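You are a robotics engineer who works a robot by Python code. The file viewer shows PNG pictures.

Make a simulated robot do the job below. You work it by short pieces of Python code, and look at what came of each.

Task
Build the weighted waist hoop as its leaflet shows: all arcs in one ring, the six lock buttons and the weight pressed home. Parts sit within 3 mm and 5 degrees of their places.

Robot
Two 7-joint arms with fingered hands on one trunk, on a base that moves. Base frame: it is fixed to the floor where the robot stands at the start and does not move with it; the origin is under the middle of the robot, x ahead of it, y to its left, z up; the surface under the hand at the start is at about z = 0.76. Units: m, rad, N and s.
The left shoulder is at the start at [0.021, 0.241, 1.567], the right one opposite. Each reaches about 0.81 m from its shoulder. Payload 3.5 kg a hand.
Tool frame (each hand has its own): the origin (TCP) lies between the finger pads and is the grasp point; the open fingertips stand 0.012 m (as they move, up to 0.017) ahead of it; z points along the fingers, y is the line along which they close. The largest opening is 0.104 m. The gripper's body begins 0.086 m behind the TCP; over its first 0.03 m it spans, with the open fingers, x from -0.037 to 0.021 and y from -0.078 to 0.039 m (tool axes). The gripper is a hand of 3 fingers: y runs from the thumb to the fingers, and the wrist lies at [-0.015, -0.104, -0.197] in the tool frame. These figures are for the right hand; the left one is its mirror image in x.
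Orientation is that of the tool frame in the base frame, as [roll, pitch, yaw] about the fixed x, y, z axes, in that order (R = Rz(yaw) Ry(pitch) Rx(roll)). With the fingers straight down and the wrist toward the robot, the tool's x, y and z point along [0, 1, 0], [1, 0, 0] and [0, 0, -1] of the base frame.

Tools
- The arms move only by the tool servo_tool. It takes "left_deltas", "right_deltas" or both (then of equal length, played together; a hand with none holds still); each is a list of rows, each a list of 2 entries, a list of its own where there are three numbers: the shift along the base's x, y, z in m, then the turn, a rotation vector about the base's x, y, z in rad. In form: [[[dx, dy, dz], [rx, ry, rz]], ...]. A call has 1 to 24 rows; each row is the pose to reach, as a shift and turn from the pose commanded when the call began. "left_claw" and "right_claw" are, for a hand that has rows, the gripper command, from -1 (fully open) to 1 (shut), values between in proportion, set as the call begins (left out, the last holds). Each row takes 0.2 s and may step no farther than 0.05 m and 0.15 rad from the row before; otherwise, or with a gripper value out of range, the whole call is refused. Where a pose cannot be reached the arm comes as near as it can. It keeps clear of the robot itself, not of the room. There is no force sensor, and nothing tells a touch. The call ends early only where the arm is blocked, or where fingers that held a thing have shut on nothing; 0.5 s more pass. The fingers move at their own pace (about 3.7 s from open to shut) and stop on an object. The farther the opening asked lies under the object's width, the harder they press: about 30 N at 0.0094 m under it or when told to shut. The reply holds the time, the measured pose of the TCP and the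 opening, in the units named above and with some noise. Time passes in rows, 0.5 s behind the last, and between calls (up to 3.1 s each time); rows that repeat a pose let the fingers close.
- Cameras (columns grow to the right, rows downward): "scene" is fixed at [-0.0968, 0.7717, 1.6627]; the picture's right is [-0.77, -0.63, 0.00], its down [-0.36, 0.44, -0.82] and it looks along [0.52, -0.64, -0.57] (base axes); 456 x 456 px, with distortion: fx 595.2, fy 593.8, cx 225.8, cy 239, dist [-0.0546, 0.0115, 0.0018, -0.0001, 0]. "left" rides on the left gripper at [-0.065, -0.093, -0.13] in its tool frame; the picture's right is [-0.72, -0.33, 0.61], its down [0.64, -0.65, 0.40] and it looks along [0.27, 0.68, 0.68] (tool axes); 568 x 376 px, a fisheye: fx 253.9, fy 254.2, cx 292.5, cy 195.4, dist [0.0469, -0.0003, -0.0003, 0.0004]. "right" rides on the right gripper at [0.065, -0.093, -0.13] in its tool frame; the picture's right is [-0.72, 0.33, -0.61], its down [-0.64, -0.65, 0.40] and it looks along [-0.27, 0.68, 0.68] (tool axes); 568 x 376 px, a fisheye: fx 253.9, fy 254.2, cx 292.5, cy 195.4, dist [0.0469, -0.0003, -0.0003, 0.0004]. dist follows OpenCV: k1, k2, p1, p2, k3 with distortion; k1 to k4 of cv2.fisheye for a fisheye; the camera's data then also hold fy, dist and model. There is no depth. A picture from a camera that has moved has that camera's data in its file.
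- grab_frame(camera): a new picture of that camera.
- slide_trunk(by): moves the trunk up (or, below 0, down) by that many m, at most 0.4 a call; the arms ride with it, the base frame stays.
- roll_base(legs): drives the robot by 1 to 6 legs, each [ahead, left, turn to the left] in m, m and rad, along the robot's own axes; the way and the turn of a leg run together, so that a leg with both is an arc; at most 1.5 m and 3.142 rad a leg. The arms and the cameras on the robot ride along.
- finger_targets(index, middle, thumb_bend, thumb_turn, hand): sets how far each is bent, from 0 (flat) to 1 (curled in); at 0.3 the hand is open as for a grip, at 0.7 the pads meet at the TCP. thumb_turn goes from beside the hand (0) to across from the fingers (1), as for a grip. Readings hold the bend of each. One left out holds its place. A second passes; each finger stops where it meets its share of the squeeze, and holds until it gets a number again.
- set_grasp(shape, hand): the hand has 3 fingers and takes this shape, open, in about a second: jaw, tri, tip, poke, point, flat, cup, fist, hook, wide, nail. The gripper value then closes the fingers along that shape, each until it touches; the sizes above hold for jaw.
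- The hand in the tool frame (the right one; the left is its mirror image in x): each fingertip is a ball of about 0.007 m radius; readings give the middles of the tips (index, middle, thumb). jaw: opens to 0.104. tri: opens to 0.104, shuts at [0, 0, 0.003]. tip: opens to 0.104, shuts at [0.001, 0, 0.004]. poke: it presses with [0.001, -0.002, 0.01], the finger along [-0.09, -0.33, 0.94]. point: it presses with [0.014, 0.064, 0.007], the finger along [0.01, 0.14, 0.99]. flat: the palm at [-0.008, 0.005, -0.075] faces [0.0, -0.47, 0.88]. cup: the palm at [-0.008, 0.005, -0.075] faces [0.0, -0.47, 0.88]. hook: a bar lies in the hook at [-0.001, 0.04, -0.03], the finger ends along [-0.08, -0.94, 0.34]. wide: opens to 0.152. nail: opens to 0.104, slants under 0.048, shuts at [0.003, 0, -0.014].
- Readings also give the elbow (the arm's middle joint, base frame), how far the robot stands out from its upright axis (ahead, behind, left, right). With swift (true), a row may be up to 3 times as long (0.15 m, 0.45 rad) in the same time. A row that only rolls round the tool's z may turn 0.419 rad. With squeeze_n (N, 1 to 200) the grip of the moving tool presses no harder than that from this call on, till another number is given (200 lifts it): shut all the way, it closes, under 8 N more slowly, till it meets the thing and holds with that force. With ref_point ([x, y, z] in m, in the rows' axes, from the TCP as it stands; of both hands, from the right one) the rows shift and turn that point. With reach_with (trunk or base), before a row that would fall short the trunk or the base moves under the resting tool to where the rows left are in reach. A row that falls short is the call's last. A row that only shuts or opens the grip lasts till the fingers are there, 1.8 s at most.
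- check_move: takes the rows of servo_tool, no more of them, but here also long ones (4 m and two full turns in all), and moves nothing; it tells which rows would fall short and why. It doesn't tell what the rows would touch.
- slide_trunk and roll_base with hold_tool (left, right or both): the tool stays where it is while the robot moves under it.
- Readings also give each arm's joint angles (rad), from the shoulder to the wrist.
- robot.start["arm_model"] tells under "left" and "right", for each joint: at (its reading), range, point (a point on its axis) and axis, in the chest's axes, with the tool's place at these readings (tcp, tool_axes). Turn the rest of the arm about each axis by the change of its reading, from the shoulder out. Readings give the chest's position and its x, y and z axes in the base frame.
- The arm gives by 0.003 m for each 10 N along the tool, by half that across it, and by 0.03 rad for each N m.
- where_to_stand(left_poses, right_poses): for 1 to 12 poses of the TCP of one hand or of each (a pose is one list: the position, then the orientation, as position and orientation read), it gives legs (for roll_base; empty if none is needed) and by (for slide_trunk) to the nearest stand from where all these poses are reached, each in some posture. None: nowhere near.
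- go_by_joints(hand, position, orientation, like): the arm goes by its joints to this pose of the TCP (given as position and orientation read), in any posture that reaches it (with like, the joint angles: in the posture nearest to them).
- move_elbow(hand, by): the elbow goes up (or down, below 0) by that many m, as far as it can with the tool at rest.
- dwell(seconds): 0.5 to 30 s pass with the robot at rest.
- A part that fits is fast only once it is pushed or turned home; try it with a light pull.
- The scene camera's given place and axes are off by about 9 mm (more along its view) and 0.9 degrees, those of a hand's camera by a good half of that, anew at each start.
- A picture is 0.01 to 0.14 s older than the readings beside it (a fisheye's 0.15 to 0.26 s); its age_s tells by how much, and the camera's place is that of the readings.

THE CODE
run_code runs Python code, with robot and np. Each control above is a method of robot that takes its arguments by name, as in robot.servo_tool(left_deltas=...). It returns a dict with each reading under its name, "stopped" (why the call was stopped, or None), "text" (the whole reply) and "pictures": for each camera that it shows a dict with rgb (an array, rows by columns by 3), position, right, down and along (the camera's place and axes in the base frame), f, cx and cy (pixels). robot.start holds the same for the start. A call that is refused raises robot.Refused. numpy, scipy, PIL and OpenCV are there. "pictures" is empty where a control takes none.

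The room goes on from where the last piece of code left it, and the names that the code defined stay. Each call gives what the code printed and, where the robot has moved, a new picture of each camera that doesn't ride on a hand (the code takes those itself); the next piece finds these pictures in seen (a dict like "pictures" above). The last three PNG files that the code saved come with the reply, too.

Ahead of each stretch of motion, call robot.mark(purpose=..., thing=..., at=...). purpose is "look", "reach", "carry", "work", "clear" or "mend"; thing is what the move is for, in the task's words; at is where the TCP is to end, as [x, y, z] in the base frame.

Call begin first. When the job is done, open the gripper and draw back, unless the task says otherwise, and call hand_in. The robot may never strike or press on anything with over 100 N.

Request:
begin()

```text
The code runs in /workdir/runs/start0.
t: 0.0
left_position: [0.2817, -0.0393, 1.0873]
left_orientation: [-3.141, -0.002, 1.57]
left_width: 0.1034
left_shape: jaw
left_bend: [0.3, 0.3, 0.3, 0.97]
left_fingertips: [[-0.0067, 0.0578, 0.0032], [0.0117, 0.0595, 0.0043], [0.0003, -0.0591, 0.0023]]
left_joint angles: [0.093, 0.051, -1.136, 1.745, -0.48, -1.461, 1.134]
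left_elbow: [0.0581, 0.2314, 1.2683]
right_position: [0.2867, -0.4138, 1.0592]
right_orientation: [3.141, 0.002, 1.573]
right_width: 0.1034
right_shape: jaw
right_bend: [0.3, 0.3, 0.3, 0.97]
right_fingertips: [[0.0061, 0.0584, 0.0027], [-0.0105, 0.0585, 0.0042], [0.0003, -0.0585, 0.0023]]
right_joint angles: [-0.572, 0.723, 0.086, 1.843, 0.553, -0.623, 0.201]
right_elbow: [-0.077, -0.4435, 1.3626]
trunk travel left (down, up): [-0.661, 0.093]
robot x, y, heading: [-0.0001, 0.0009, -0.007]
stands out: [0.362, 0.24, 0.305, 0.509]
chest position: [0.0016, 0.0, 1.5675]
chest axes: [[1.0, 0.0, -0.0019], [0.0, 1.0, 0.0], [0.0019, 0.0, 1.0]]
at 0 s; pictures: scene
```

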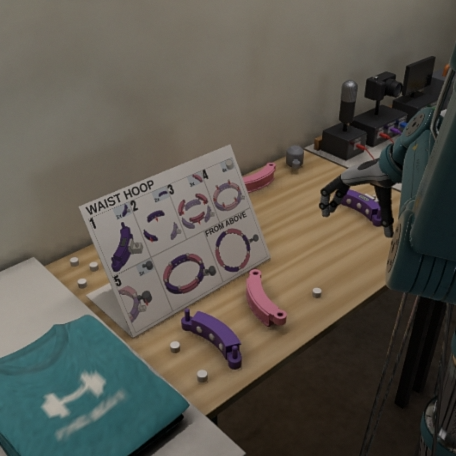

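```python
import cv2
from PIL import Image
print(robot.start.keys())
print(robot.start['text'])
print(robot.start['arm_model'])
def save(p,name,s=2):
    im=Image.fromarray(p['rgb'] if isinstance(p,dict) else p)
    im=im.resize((int(im.width*s),int(im.height*s)),Image.LANCZOS); im.save(name)
P={}
for c in ['scene','left','right']:
    r=robot.grab_frame(camera=c)
    p=r['pictures'][c]; P[c]=p
    print({k:v for k,v in p.items() if k!='rgb'})
    save(p,c+'.png',2.5 if c=='scene' else 2)
```

```text
dict_keys(['stopped', 'text', 't', 'left_position', 'left_orientation', 'left_width', 'left_shape', 'left_bend', 'left_fingertips', 'left_joint angles', 'left_elbow', 'right_position', 'right_orientation', 'right_width', 'right_shape', 'right_bend', 'right_fingertips', 'right_joint angles', 'right_elbow', 'trunk travel left (down, up)', 'robot x, y, heading', 'stands out', 'chest position', 'chest axes', 'pictures', 'arm_model'])
t: 0.0
left_position: [0.2817, -0.0393, 1.0873]
left_orientation: [-3.141, -0.002, 1.57]
left_width: 0.1034
left_shape: jaw
left_bend: [0.3, 0.3, 0.3, 0.97]
left_fingertips: [[-0.0067, 0.0578, 0.0032], [0.0117, 0.0595, 0.0043], [0.0003, -0.0591, 0.0023]]
left_joint angles: [0.093, 0.051, -1.136, 1.745, -0.48, -1.461, 1.134]
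left_elbow: [0.0581, 0.2314, 1.2683]
right_position: [0.2867, -0.4138, 1.0592]
right_orientation: [3.141, 0.002, 1.573]
right_width: 0.1034
right_shape: jaw
right_bend: [0.3, 0.3, 0.3, 0.97]
right_fingertips: [[0.0061, 0.0584, 0.0027], [-0.0105, 0.0585, 0.0042], [0.0003, -0.0585, 0.0023]]
right_joint angles: [-0.572, 0.723, 0.086, 1.843, 0.553, -0.623, 0.201]
right_elbow: [-0.077, -0.4435, 1.3626]
trunk travel left (down, up): [-0.661, 0.093]
robot x, y, heading: [-0.0001, 0.0009, -0.007]
stands out: [0.362, 0.24, 0.305, 0.509]
chest position: [0.0016, 0.0, 1.5675]
chest axes: [[1.0, 0.0, -0.0019], [0.0, 1.0, 0.0], [0.0019, 0.0, 1.0]]
{'left': {'at': [0.0932, 0.05149, -1.13691, 1.74585, -0.48031, -1.46136, 1.13534], 'range': [[-1.15192, 2.96706], [-0.40143, 2.56563], [-2.56563, 2.56563], [0.03491, 2.51327], [-2.86234, 2.86234], [-2.00713, 2.00713], [-3.00197, 3.00197]], 'point': [[0.02, 0.1735, 0.0], [0.02, 0.2405, 0.0], [0.0284, 0.2452, -0.09], [0.0602, 0.23, -0.3001], [0.1006, 0.1466, -0.3135], [0.1763, -0.024, -0.282], [0.2095, -0.024, -0.3259]], 'axis': [[0.0, -1.0, 0.0], [0.9957, 0.0, 0.0931], [-0.093, -0.0514, 0.9943], [-0.9014, -0.4198, -0.106], [-0.4002, 0.9013, -0.166], [-0.7231, -0.4219, -0.5469], [-0.6033, 0.0003, 0.7975]], 'slides': [False, False, False, False, False, False, False], 'tcp': [0.2812, -0.0392, -0.4791], 'tool_axes': [[0.0001, 1.0, -0.0002], [1.0, -0.0001, 0.0019], [0.0019, -0.0002, -1.0]]}, 'right': {'at': [-0.57177, 0.72274, 0.085, 1.84394, 0.55397, -0.62238, 0.20071], 'range': [[-1.15192, 2.96706], [-0.40143, 2.56563], [-2.56563, 2.56563], [0.03491, 2.51327], [-2.86234, 2.86234], [-2.00713, 2.00713], [-3.00197, 3.00197]], 'point': [[0.02, -0.1735, 0.0], [0.02, -0.2405, 0.0], [-0.0167, -0.3004, -0.0571], [-0.0775, -0.4418, -0.2044], [0.0023, -0.4502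, -0.2527], [0.1813, -0.428, -0.3101], [0.2145, -0.428, -0.354]], 'axis': [[0.0, -1.0, 0.0], [-0.8409, 0.0, 0.5411], [-0.4059, -0.6614, -0.6307], [0.2852, -0.7473, 0.6002], [0.9456, 0.1171, -0.3036], [0.1602, -0.9796, 0.1211], [0.6032, 0.0, -0.7976]], 'slides': [False, False, False, False, False, False, False], 'tcp': [0.286, -0.413, -0.5072], 'tool_axes': [[-0.0012, 1.0, -0.0009], [1.0, 0.0012, 0.0017], [0.0017, -0.0009, -1.0]]}}
{'position': array([-0.0968,  0.7717,  1.6627]), 'right': array([-0.7748, -0.6322,  0.    ]), 'down': array([-0.3602,  0.4415, -0.8218]), 'along': array([ 0.5195, -0.6367, -0.5698]), 'f': 595.2, 'cx': 225.8, 'cy': 239.0, 'fy': 593.8, 'dist': array([-0.0546,  0.0115,  0.0018, -0.0001,  0.    ]), 'model': 'radial', 'age_s': 0.059}
{'position': array([ 0.1868, -0.1046,  1.2176]), 'right': array([-0.3271, -0.719 , -0.6132]), 'down': array([-0.6513,  0.6416, -0.4051]), 'along': array([ 0.6846,  0.2669, -0.6782]), 'f': 253.9, 'cx': 292.5, 'cy': 195.4, 'fy': 254.2, 'dist': array([ 0.0469, -0.0003, -0.0003,  0.0004]), 'model': 'fisheye', 'age_s': 0.223}
{'position': array([ 0.192 , -0.3484,  1.1881]), 'right': array([ 0.3282, -0.7179,  0.6139]), 'down': array([-0.6508, -0.6429, -0.4038]), 'along': array([ 0.6846, -0.2671, -0.6782]), 'f': 253.9, 'cx': 292.5, 'cy': 195.4, 'fy': 254.2, 'dist': array([ 0.0469, -0.0003, -0.0003,  0.0004]), 'model': 'fisheye', 'age_s': 0.173}
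at 0 s; pictures: scene.png, left.png, right.png
```

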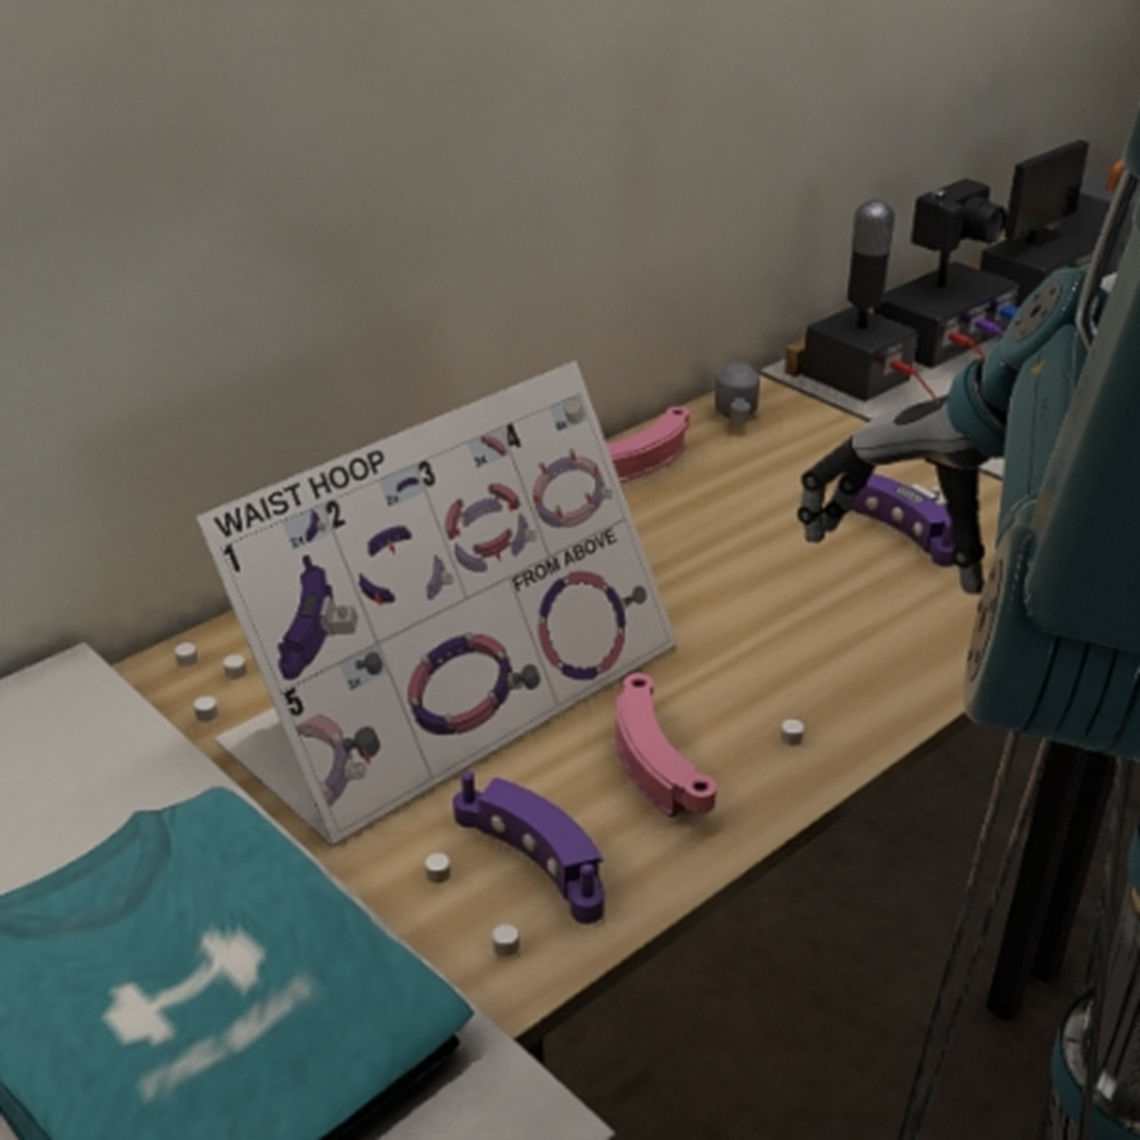

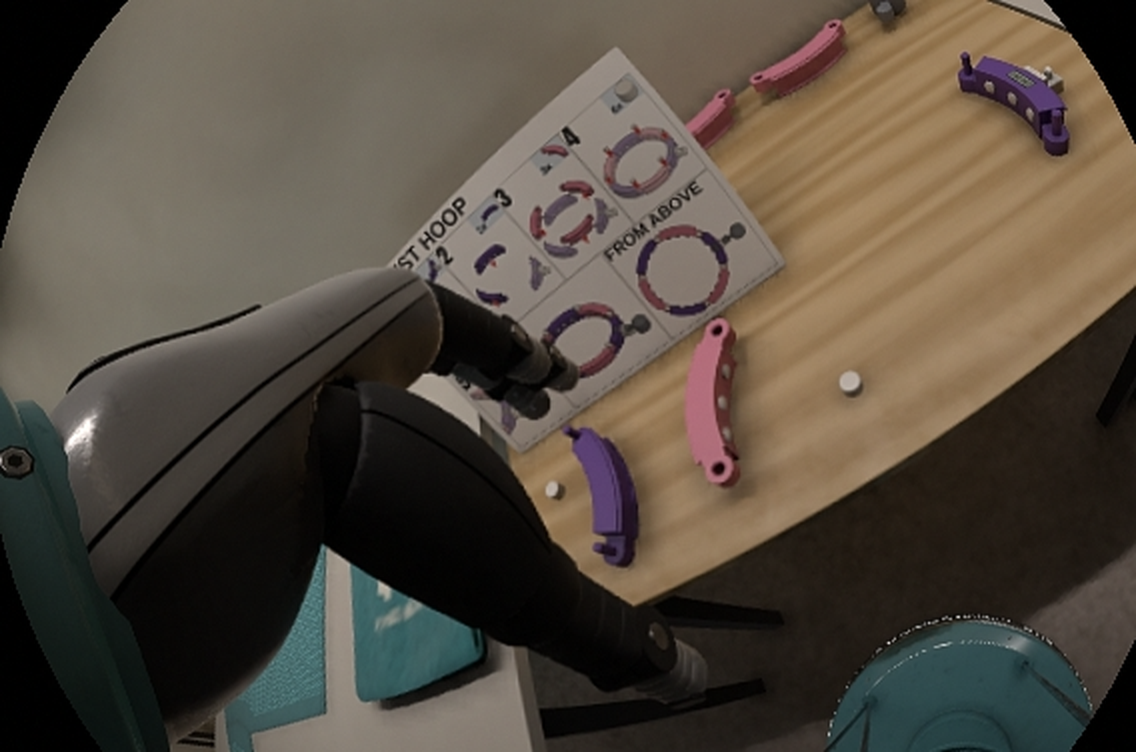

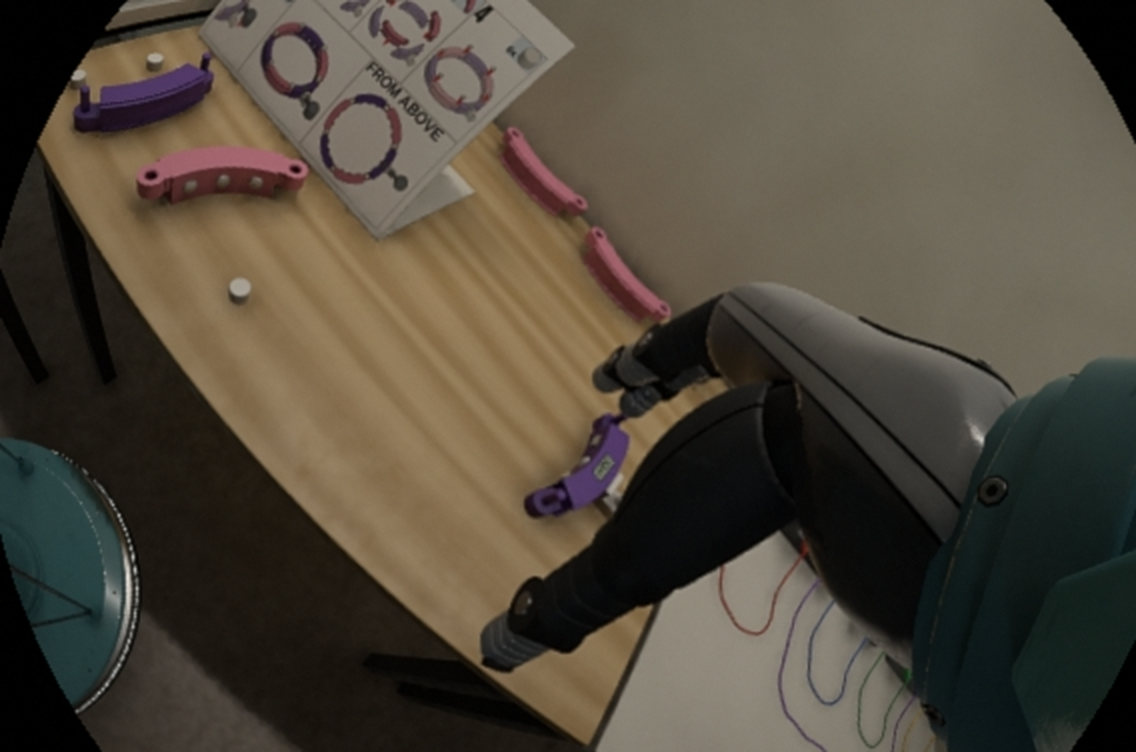

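```python
from scipy.spatial.transform import Rotation as Rot
def Kof(p): return np.array([[p['f'],0,p['cx']],[0,p['fy'],p['cy']],[0,0,1.]])
def Rof(p):
    R=np.array([p['right'],p['down'],p['along']],float)
    U,S,Vt=np.linalg.svd(R); return U@Vt
def proj(p,X):
    X=np.asarray(X,float); sh=X.shape[:-1]
    c=(X.reshape(-1,3)-p['position'])@Rof(p).T
    if p['model']=='fisheye':
        r=np.hypot(c[:,0],c[:,1])+1e-12; th=np.arctan2(r,c[:,2]); k=p['dist']
        td=th*(1+k[0]*th**2+k[1]*th**4+k[2]*th**6+k[3]*th**8)
        u=c[:,0]/r*td; v=c[:,1]/r*td
    else:
        x=c[:,0]/c[:,2]; y=c[:,1]/c[:,2]; k1,k2,p1,p2,k3=p['dist']; r2=x*x+y*y
        d=1+k1*r2+k2*r2**2+k3*r2**3
        u=x*d+2*p1*x*y+p2*(r2+2*x*x); v=y*d+p1*(r2+2*y*y)+2*p2*x*y
    return np.stack([u*p['f']+p['cx'],v*p['fy']+p['cy']],-1).reshape(sh+(2,))
def ray(p,uv):
    uv=np.asarray(uv,float).reshape(-1,2)
    if p['model']=='fisheye':
        x=(uv[:,0]-p['cx'])/p['f']; y=(uv[:,1]-p['cy'])/p['fy']; td=np.hypot(x,y)+1e-12; th=td.copy(); k=p['dist']
        for i in range(30): th=td/(1+k[0]*th**2+k[1]*th**4+k[2]*th**6+k[3]*th**8)
        d=np.stack([np.sin(th)*x/td,np.sin(th)*y/td,np.cos(th)],-1)
    else:
        n=cv2.undistortPoints(uv.reshape(-1,1,2),Kof(p),np.array(p['dist'])).reshape(-1,2)
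        d=np.c_[n,np.ones(len(n))]; d/=np.linalg.norm(d,axis=1)[:,None]
    return d@Rof(p)
def onz(p,uv,z):
    d=ray(p,uv); t=(z-p['position'][2])/d[:,2]
    return (p['position']+d*t[:,None]).squeeze()
def tri(obs):
    A=np.zeros((3,3)); b=np.zeros(3)
    for p,uv in obs:
        d=ray(p,uv)[0]; M=np.eye(3)-np.outer(d,d); A+=M; b+=M@p['position']
    X=np.linalg.solve(A,b)
    return X,[np.round(proj(p,X)-uv,2) for p,uv in obs]
def grab(c,n=4):
    ps=[robot.grab_frame(camera=c)['pictures'][c] for i in range(n)]
    p=dict(ps[-1]); p['rgb']=np.clip(np.mean([q['rgb'].astype(float) for q in ps],0)+.5,0,255).astype(np.uint8)
    for k in ['position','right','down','along']: p[k]=np.mean([q[k] for q in ps],0)
    return p
def top(p,x0,x1,y0,y1,z,res=0.001,grid=0.05):
    xs=np.arange(x1,x0,-res); ys=np.arange(y1,y0,-res)
    X=np.stack(list(np.meshgrid(xs,ys,indexing='ij'))+[np.full((len(xs),len(ys)),z)],-1)
    uv=proj(p,X).astype(np.float32)
    im=cv2.remap(p['rgb'],uv[...,0],uv[...,1],cv2.INTER_CUBIC)
    if grid:
        ov=im.copy()
        for x in np.arange(np.ceil(x0/grid)*grid,x1,grid):
            r=int(round((x1-x)/res)); cv2.line(ov,(0,r),(im.shape[1],r),(0,255,255),1); cv2.putText(im,'%.2f'%x,(0,r-2),0,0.4,(255,255,0),1);cv2.putText(ov,'%.2f'%x,(0,r-2),0,0.4,(255,255,0),1)
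        for y in np.arange(np.ceil(y0/grid)*grid,y1,grid):
            c=int(round((y1-y)/res)); cv2.line(ov,(c,0),(c,im.shape[0]),(0,255,255),1); cv2.putText(im,'%.2f'%y,(c+2,10),0,0.4,(255,255,0),1);cv2.putText(ov,'%.2f'%y,(c+2,10),0,0.4,(255,255,0),1)
        im=cv2.addWeighted(im,.75,ov,.25,0)
    return im
def crop(p,u0,v0,u1,v1,s,ticks=10,gain=1.0):
    im=p['rgb'] if isinstance(p,dict) else p
    M=np.array([[s,0,(-u0+.5)*s-.5],[0,s,(-v0+.5)*s-.5]])
    im=cv2.warpAffine(im,M,(int((u1-u0)*s),int((v1-v0)*s)),flags=cv2.INTER_CUBIC)
    im=np.clip(im.astype(float)*gain,0,255).astype(np.uint8)
    if ticks:
        for u in range(int(np.ceil(u0/ticks))*ticks,int(u1),ticks):
            c=int((u-u0+.5)*s); cv2.line(im,(c,0),(c,6),(0,255,255),1); cv2.putText(im,str(u),(c-10,17),0,0.35,(0,255,255),1)
        for v in range(int(np.ceil(v0/ticks))*ticks,int(v1),ticks):
            c=int((v-v0+.5)*s); cv2.line(im,(0,c),(6,c),(0,255,255),1); cv2.putText(im,str(v),(8,c+4),0,0.35,(0,255,255),1)
    return im
P0={c:grab(c,8) for c in ['scene','left','right']}
# leaflet rectify
def leaf(p,cs):
    H=cv2.getPerspectiveTransform(np.float32(cs),np.float32([[0,0],[1400,0],[1400,1000],[0,1000]]))
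    return np.clip(cv2.warpPerspective(p['rgb'],H,(1400,1000),flags=cv2.INTER_LANCZOS4)*1.5,0,255).astype(np.uint8)
save(leaf(P0['scene'],np.array([[198,516],[577,361],[677,647],[333,843]])/2.5-.5),'a.png',1)
save(np.vstack([top(P0[c],0.15,0.85,-0.85,0.55,0.76,0.001) for c in ['scene','left']]),'b.png',1)
save(top(P0['right'],0.15,0.85,-0.85,0.55,0.76,0.001),'c.png',1)
```

```text
at 0 s; pictures: a.png, b.png, c.png
```

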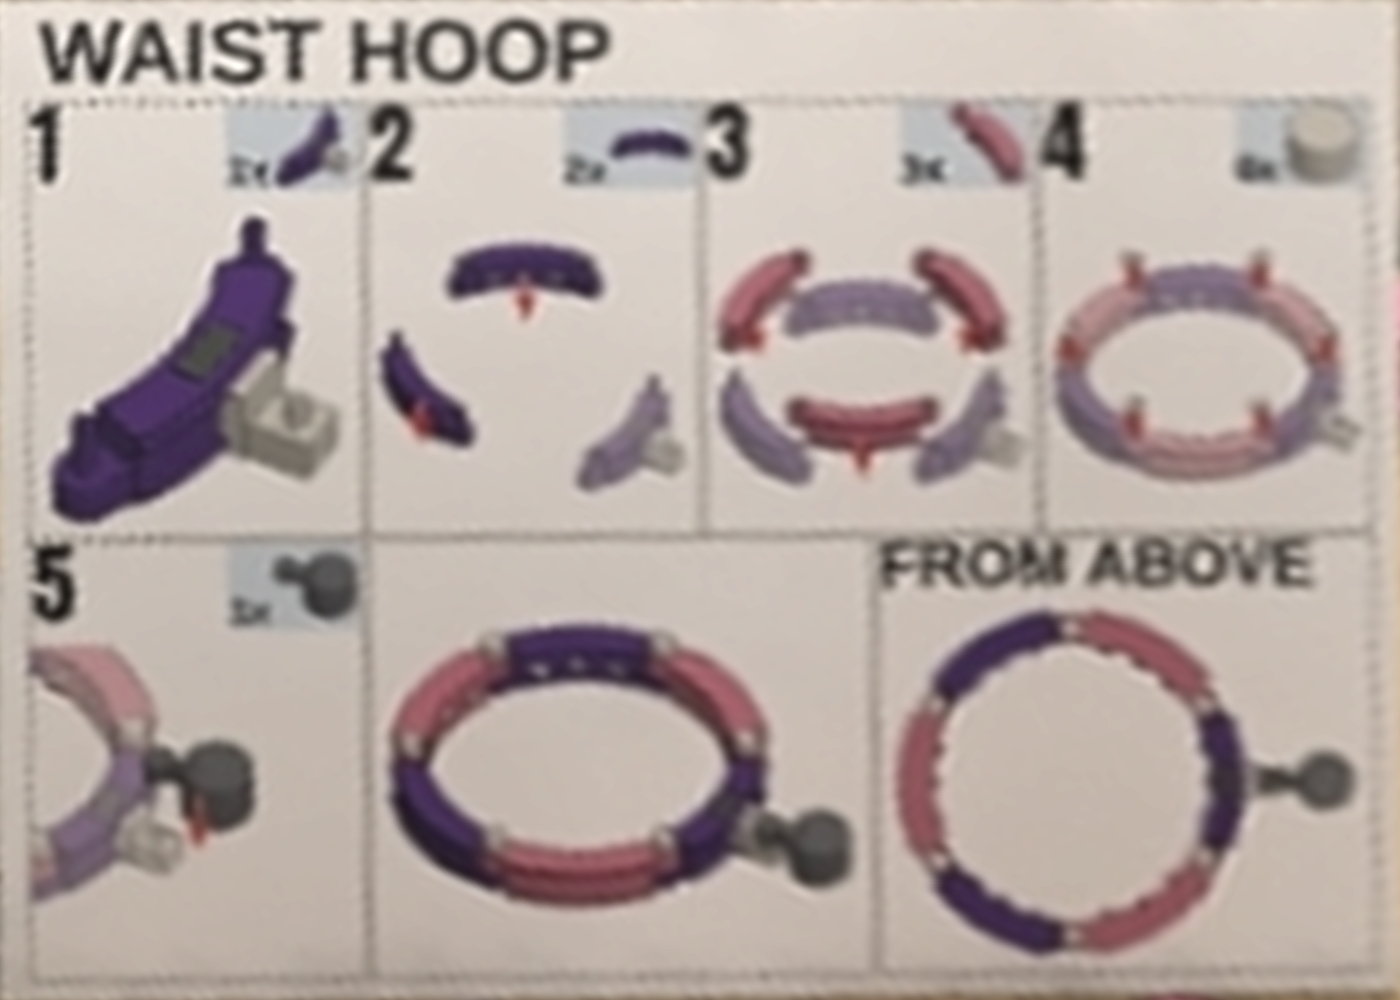

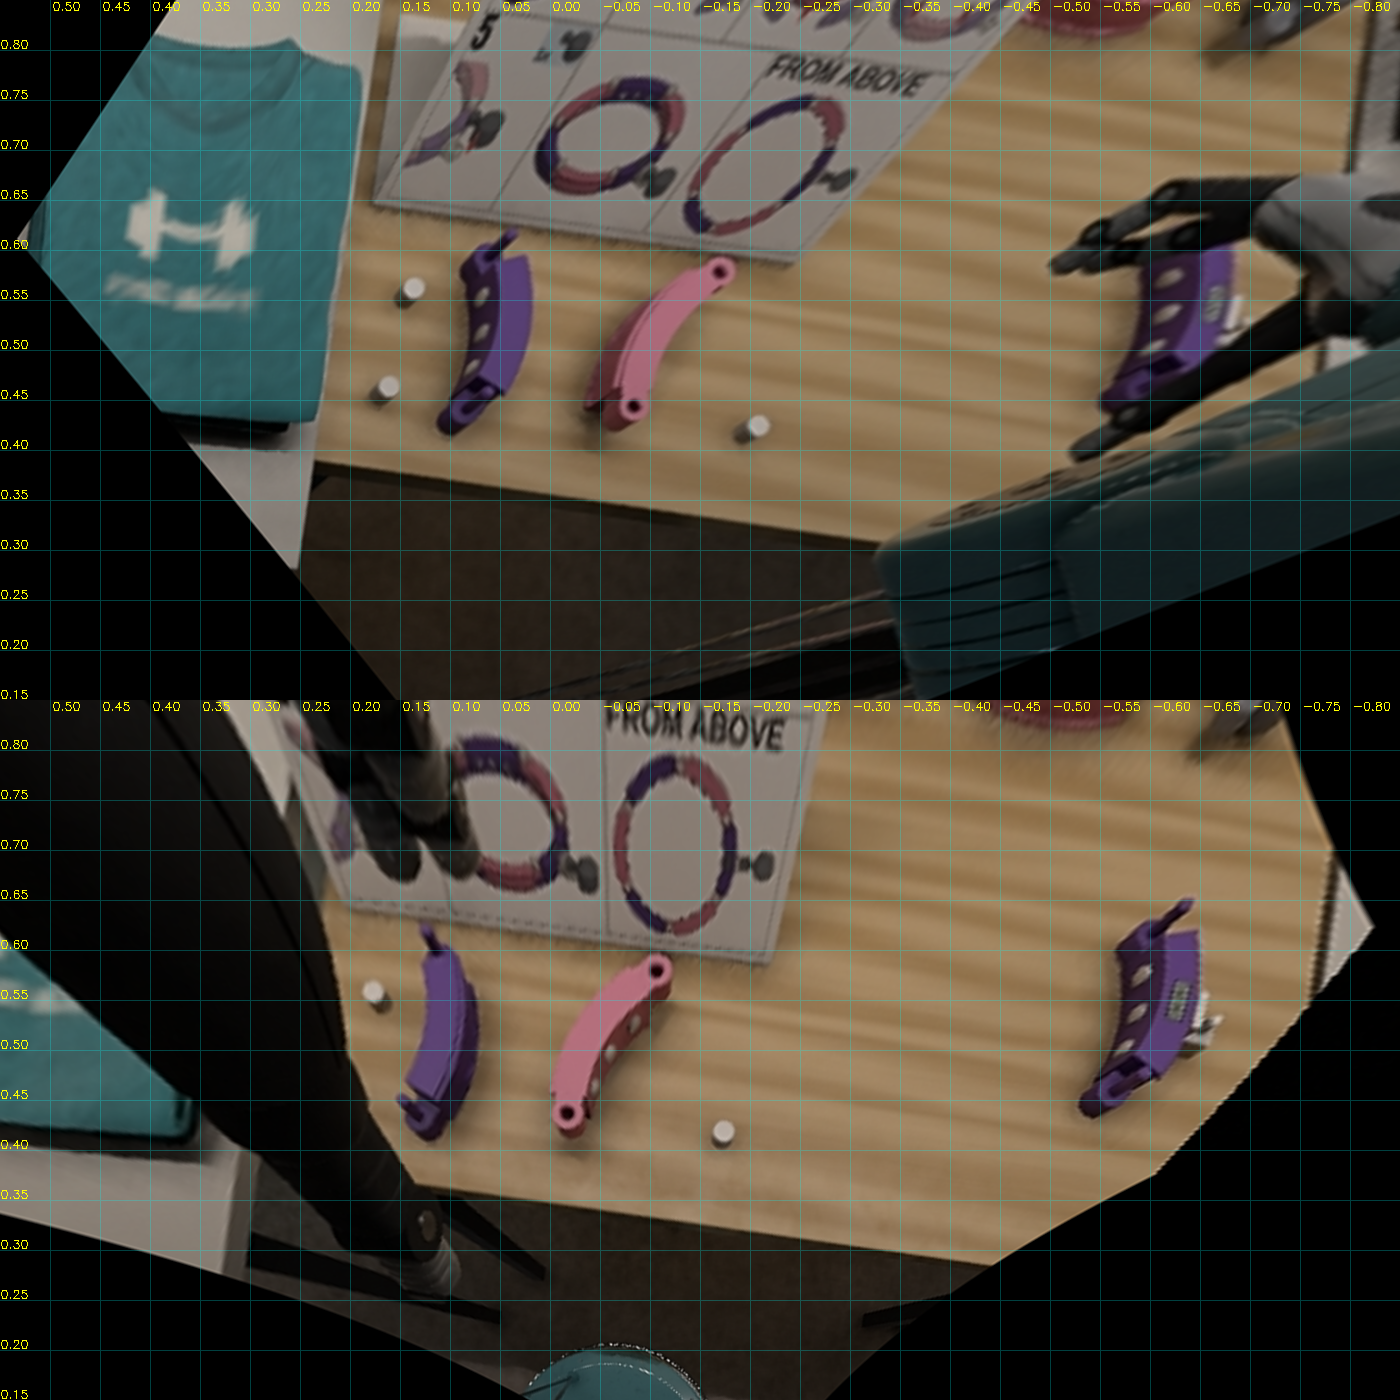

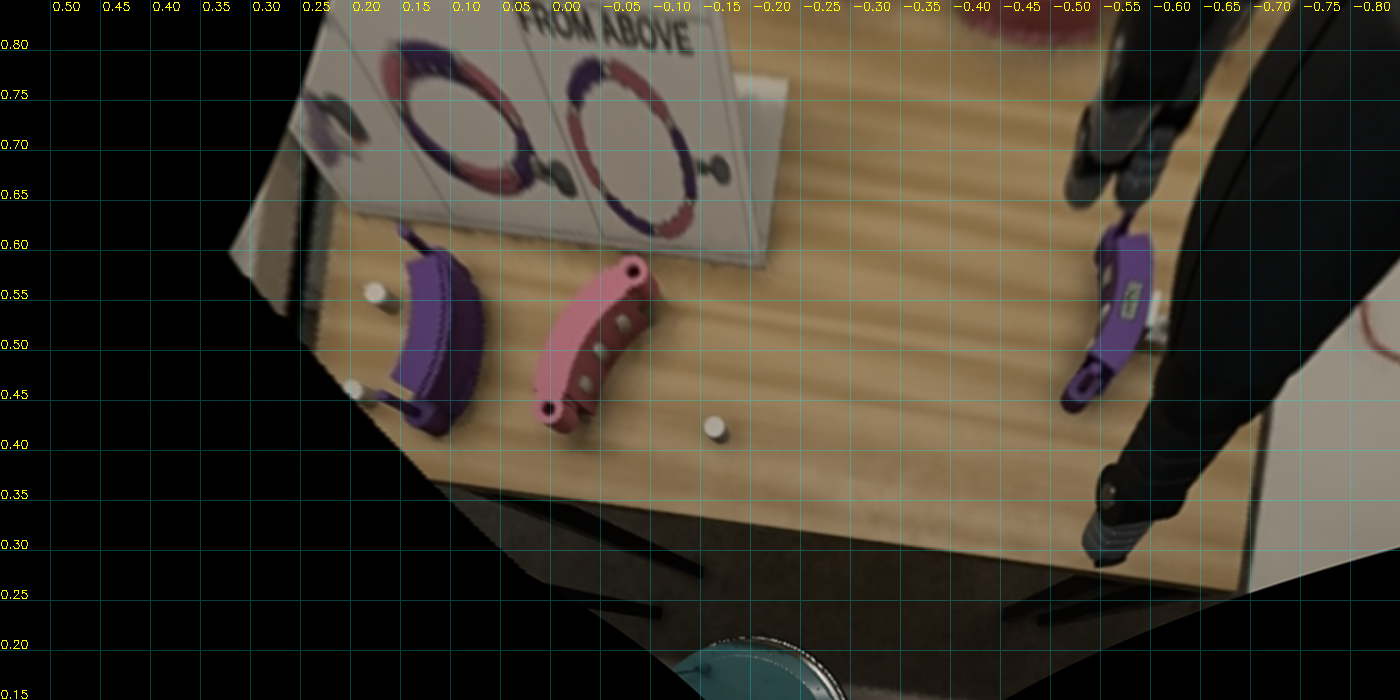

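```python
save(np.vstack([top(P0[c],0.6,1.15,-0.9,0.4,0.76,0.001) for c in ['scene','left','right']]),'a.png',1)
save(crop(P0['scene'],160,255,330,390,8,gain=1.4),'b.png',1)
save(np.hstack([crop(P0['scene'],230,135,330,235,7,gain=1.4),crop(P0['left'],420,0,545,100,7,gain=1.4)]),'c.png',1)
```

```text
at 0 s; pictures: a.png, b.png, c.png
```

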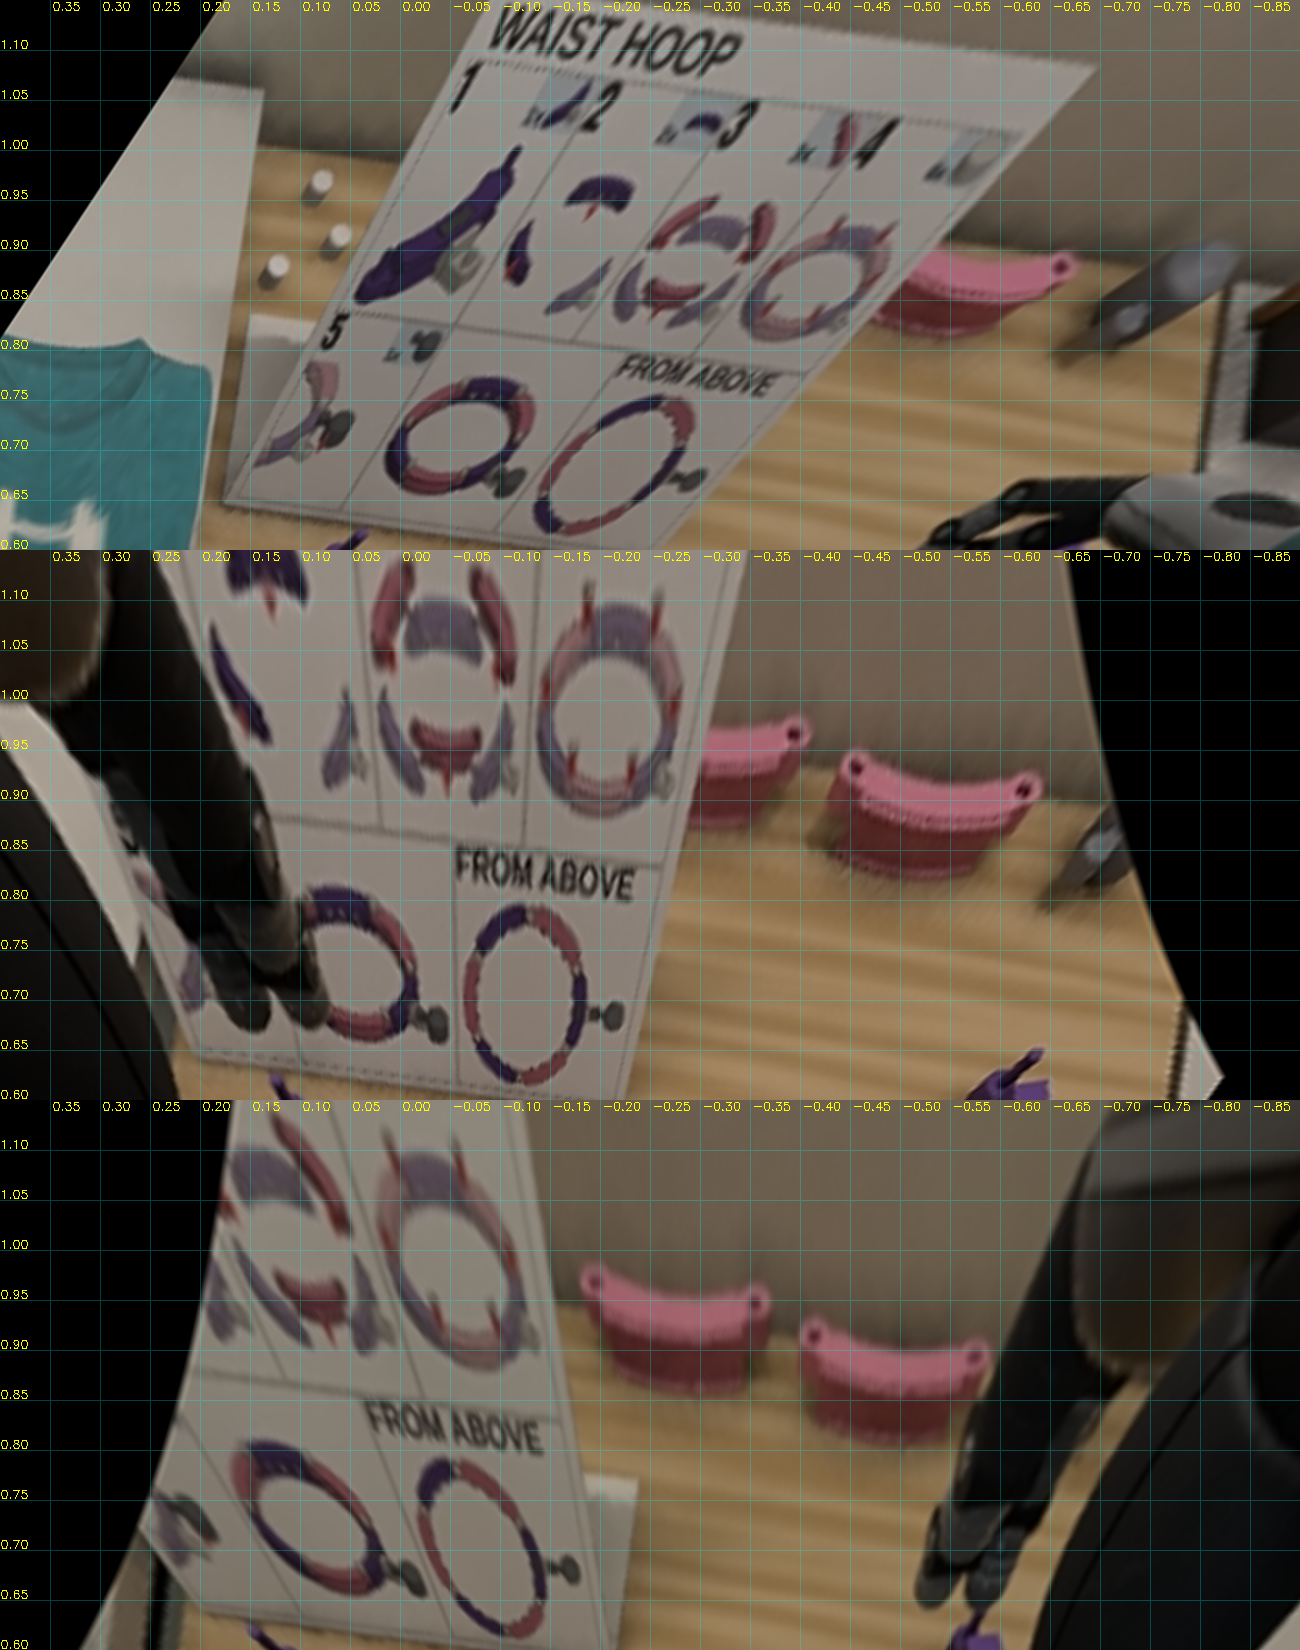

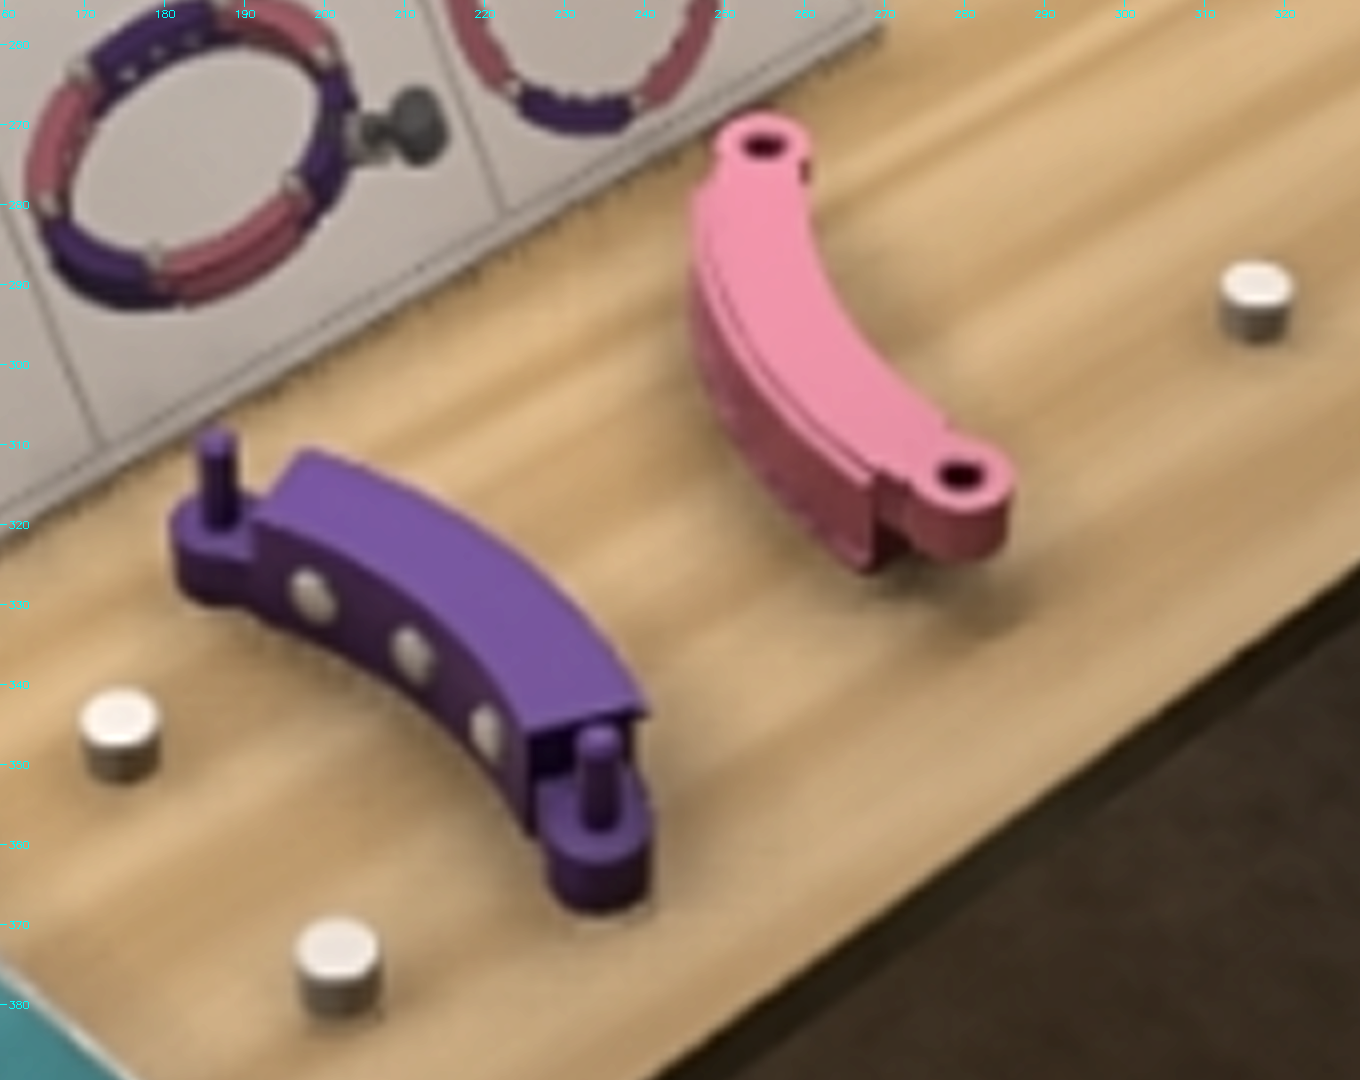

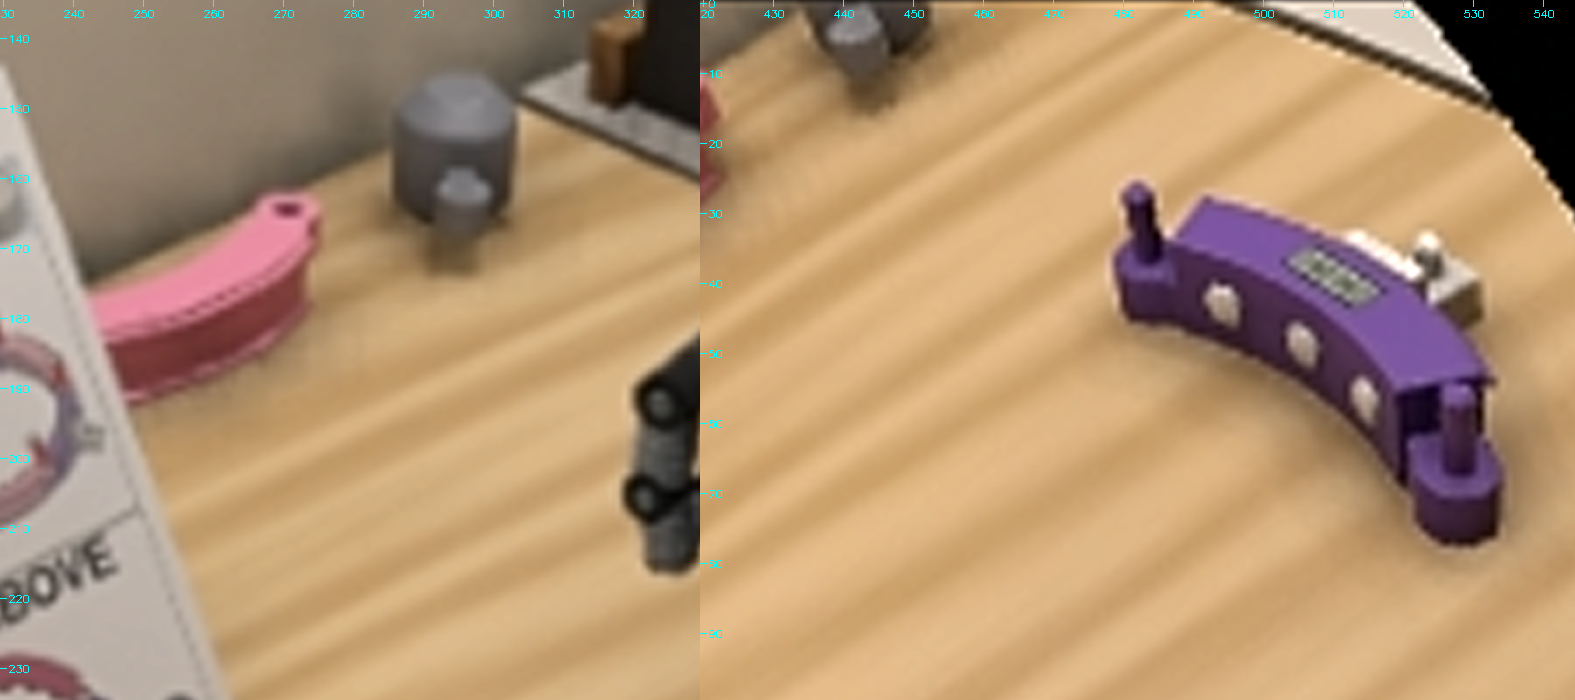

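```python
save(crop(P0['left'],255,115,440,295,7,gain=1.4),'a.png',1)
save(crop(P0['right'],25,0,245,160,7,gain=1.4),'b.png',1)
save(crop(P0['right'],235,10,365,270,6,gain=1.4),'c.png',1)
```

```text
at 0 s; pictures: a.png, b.png, c.png
```

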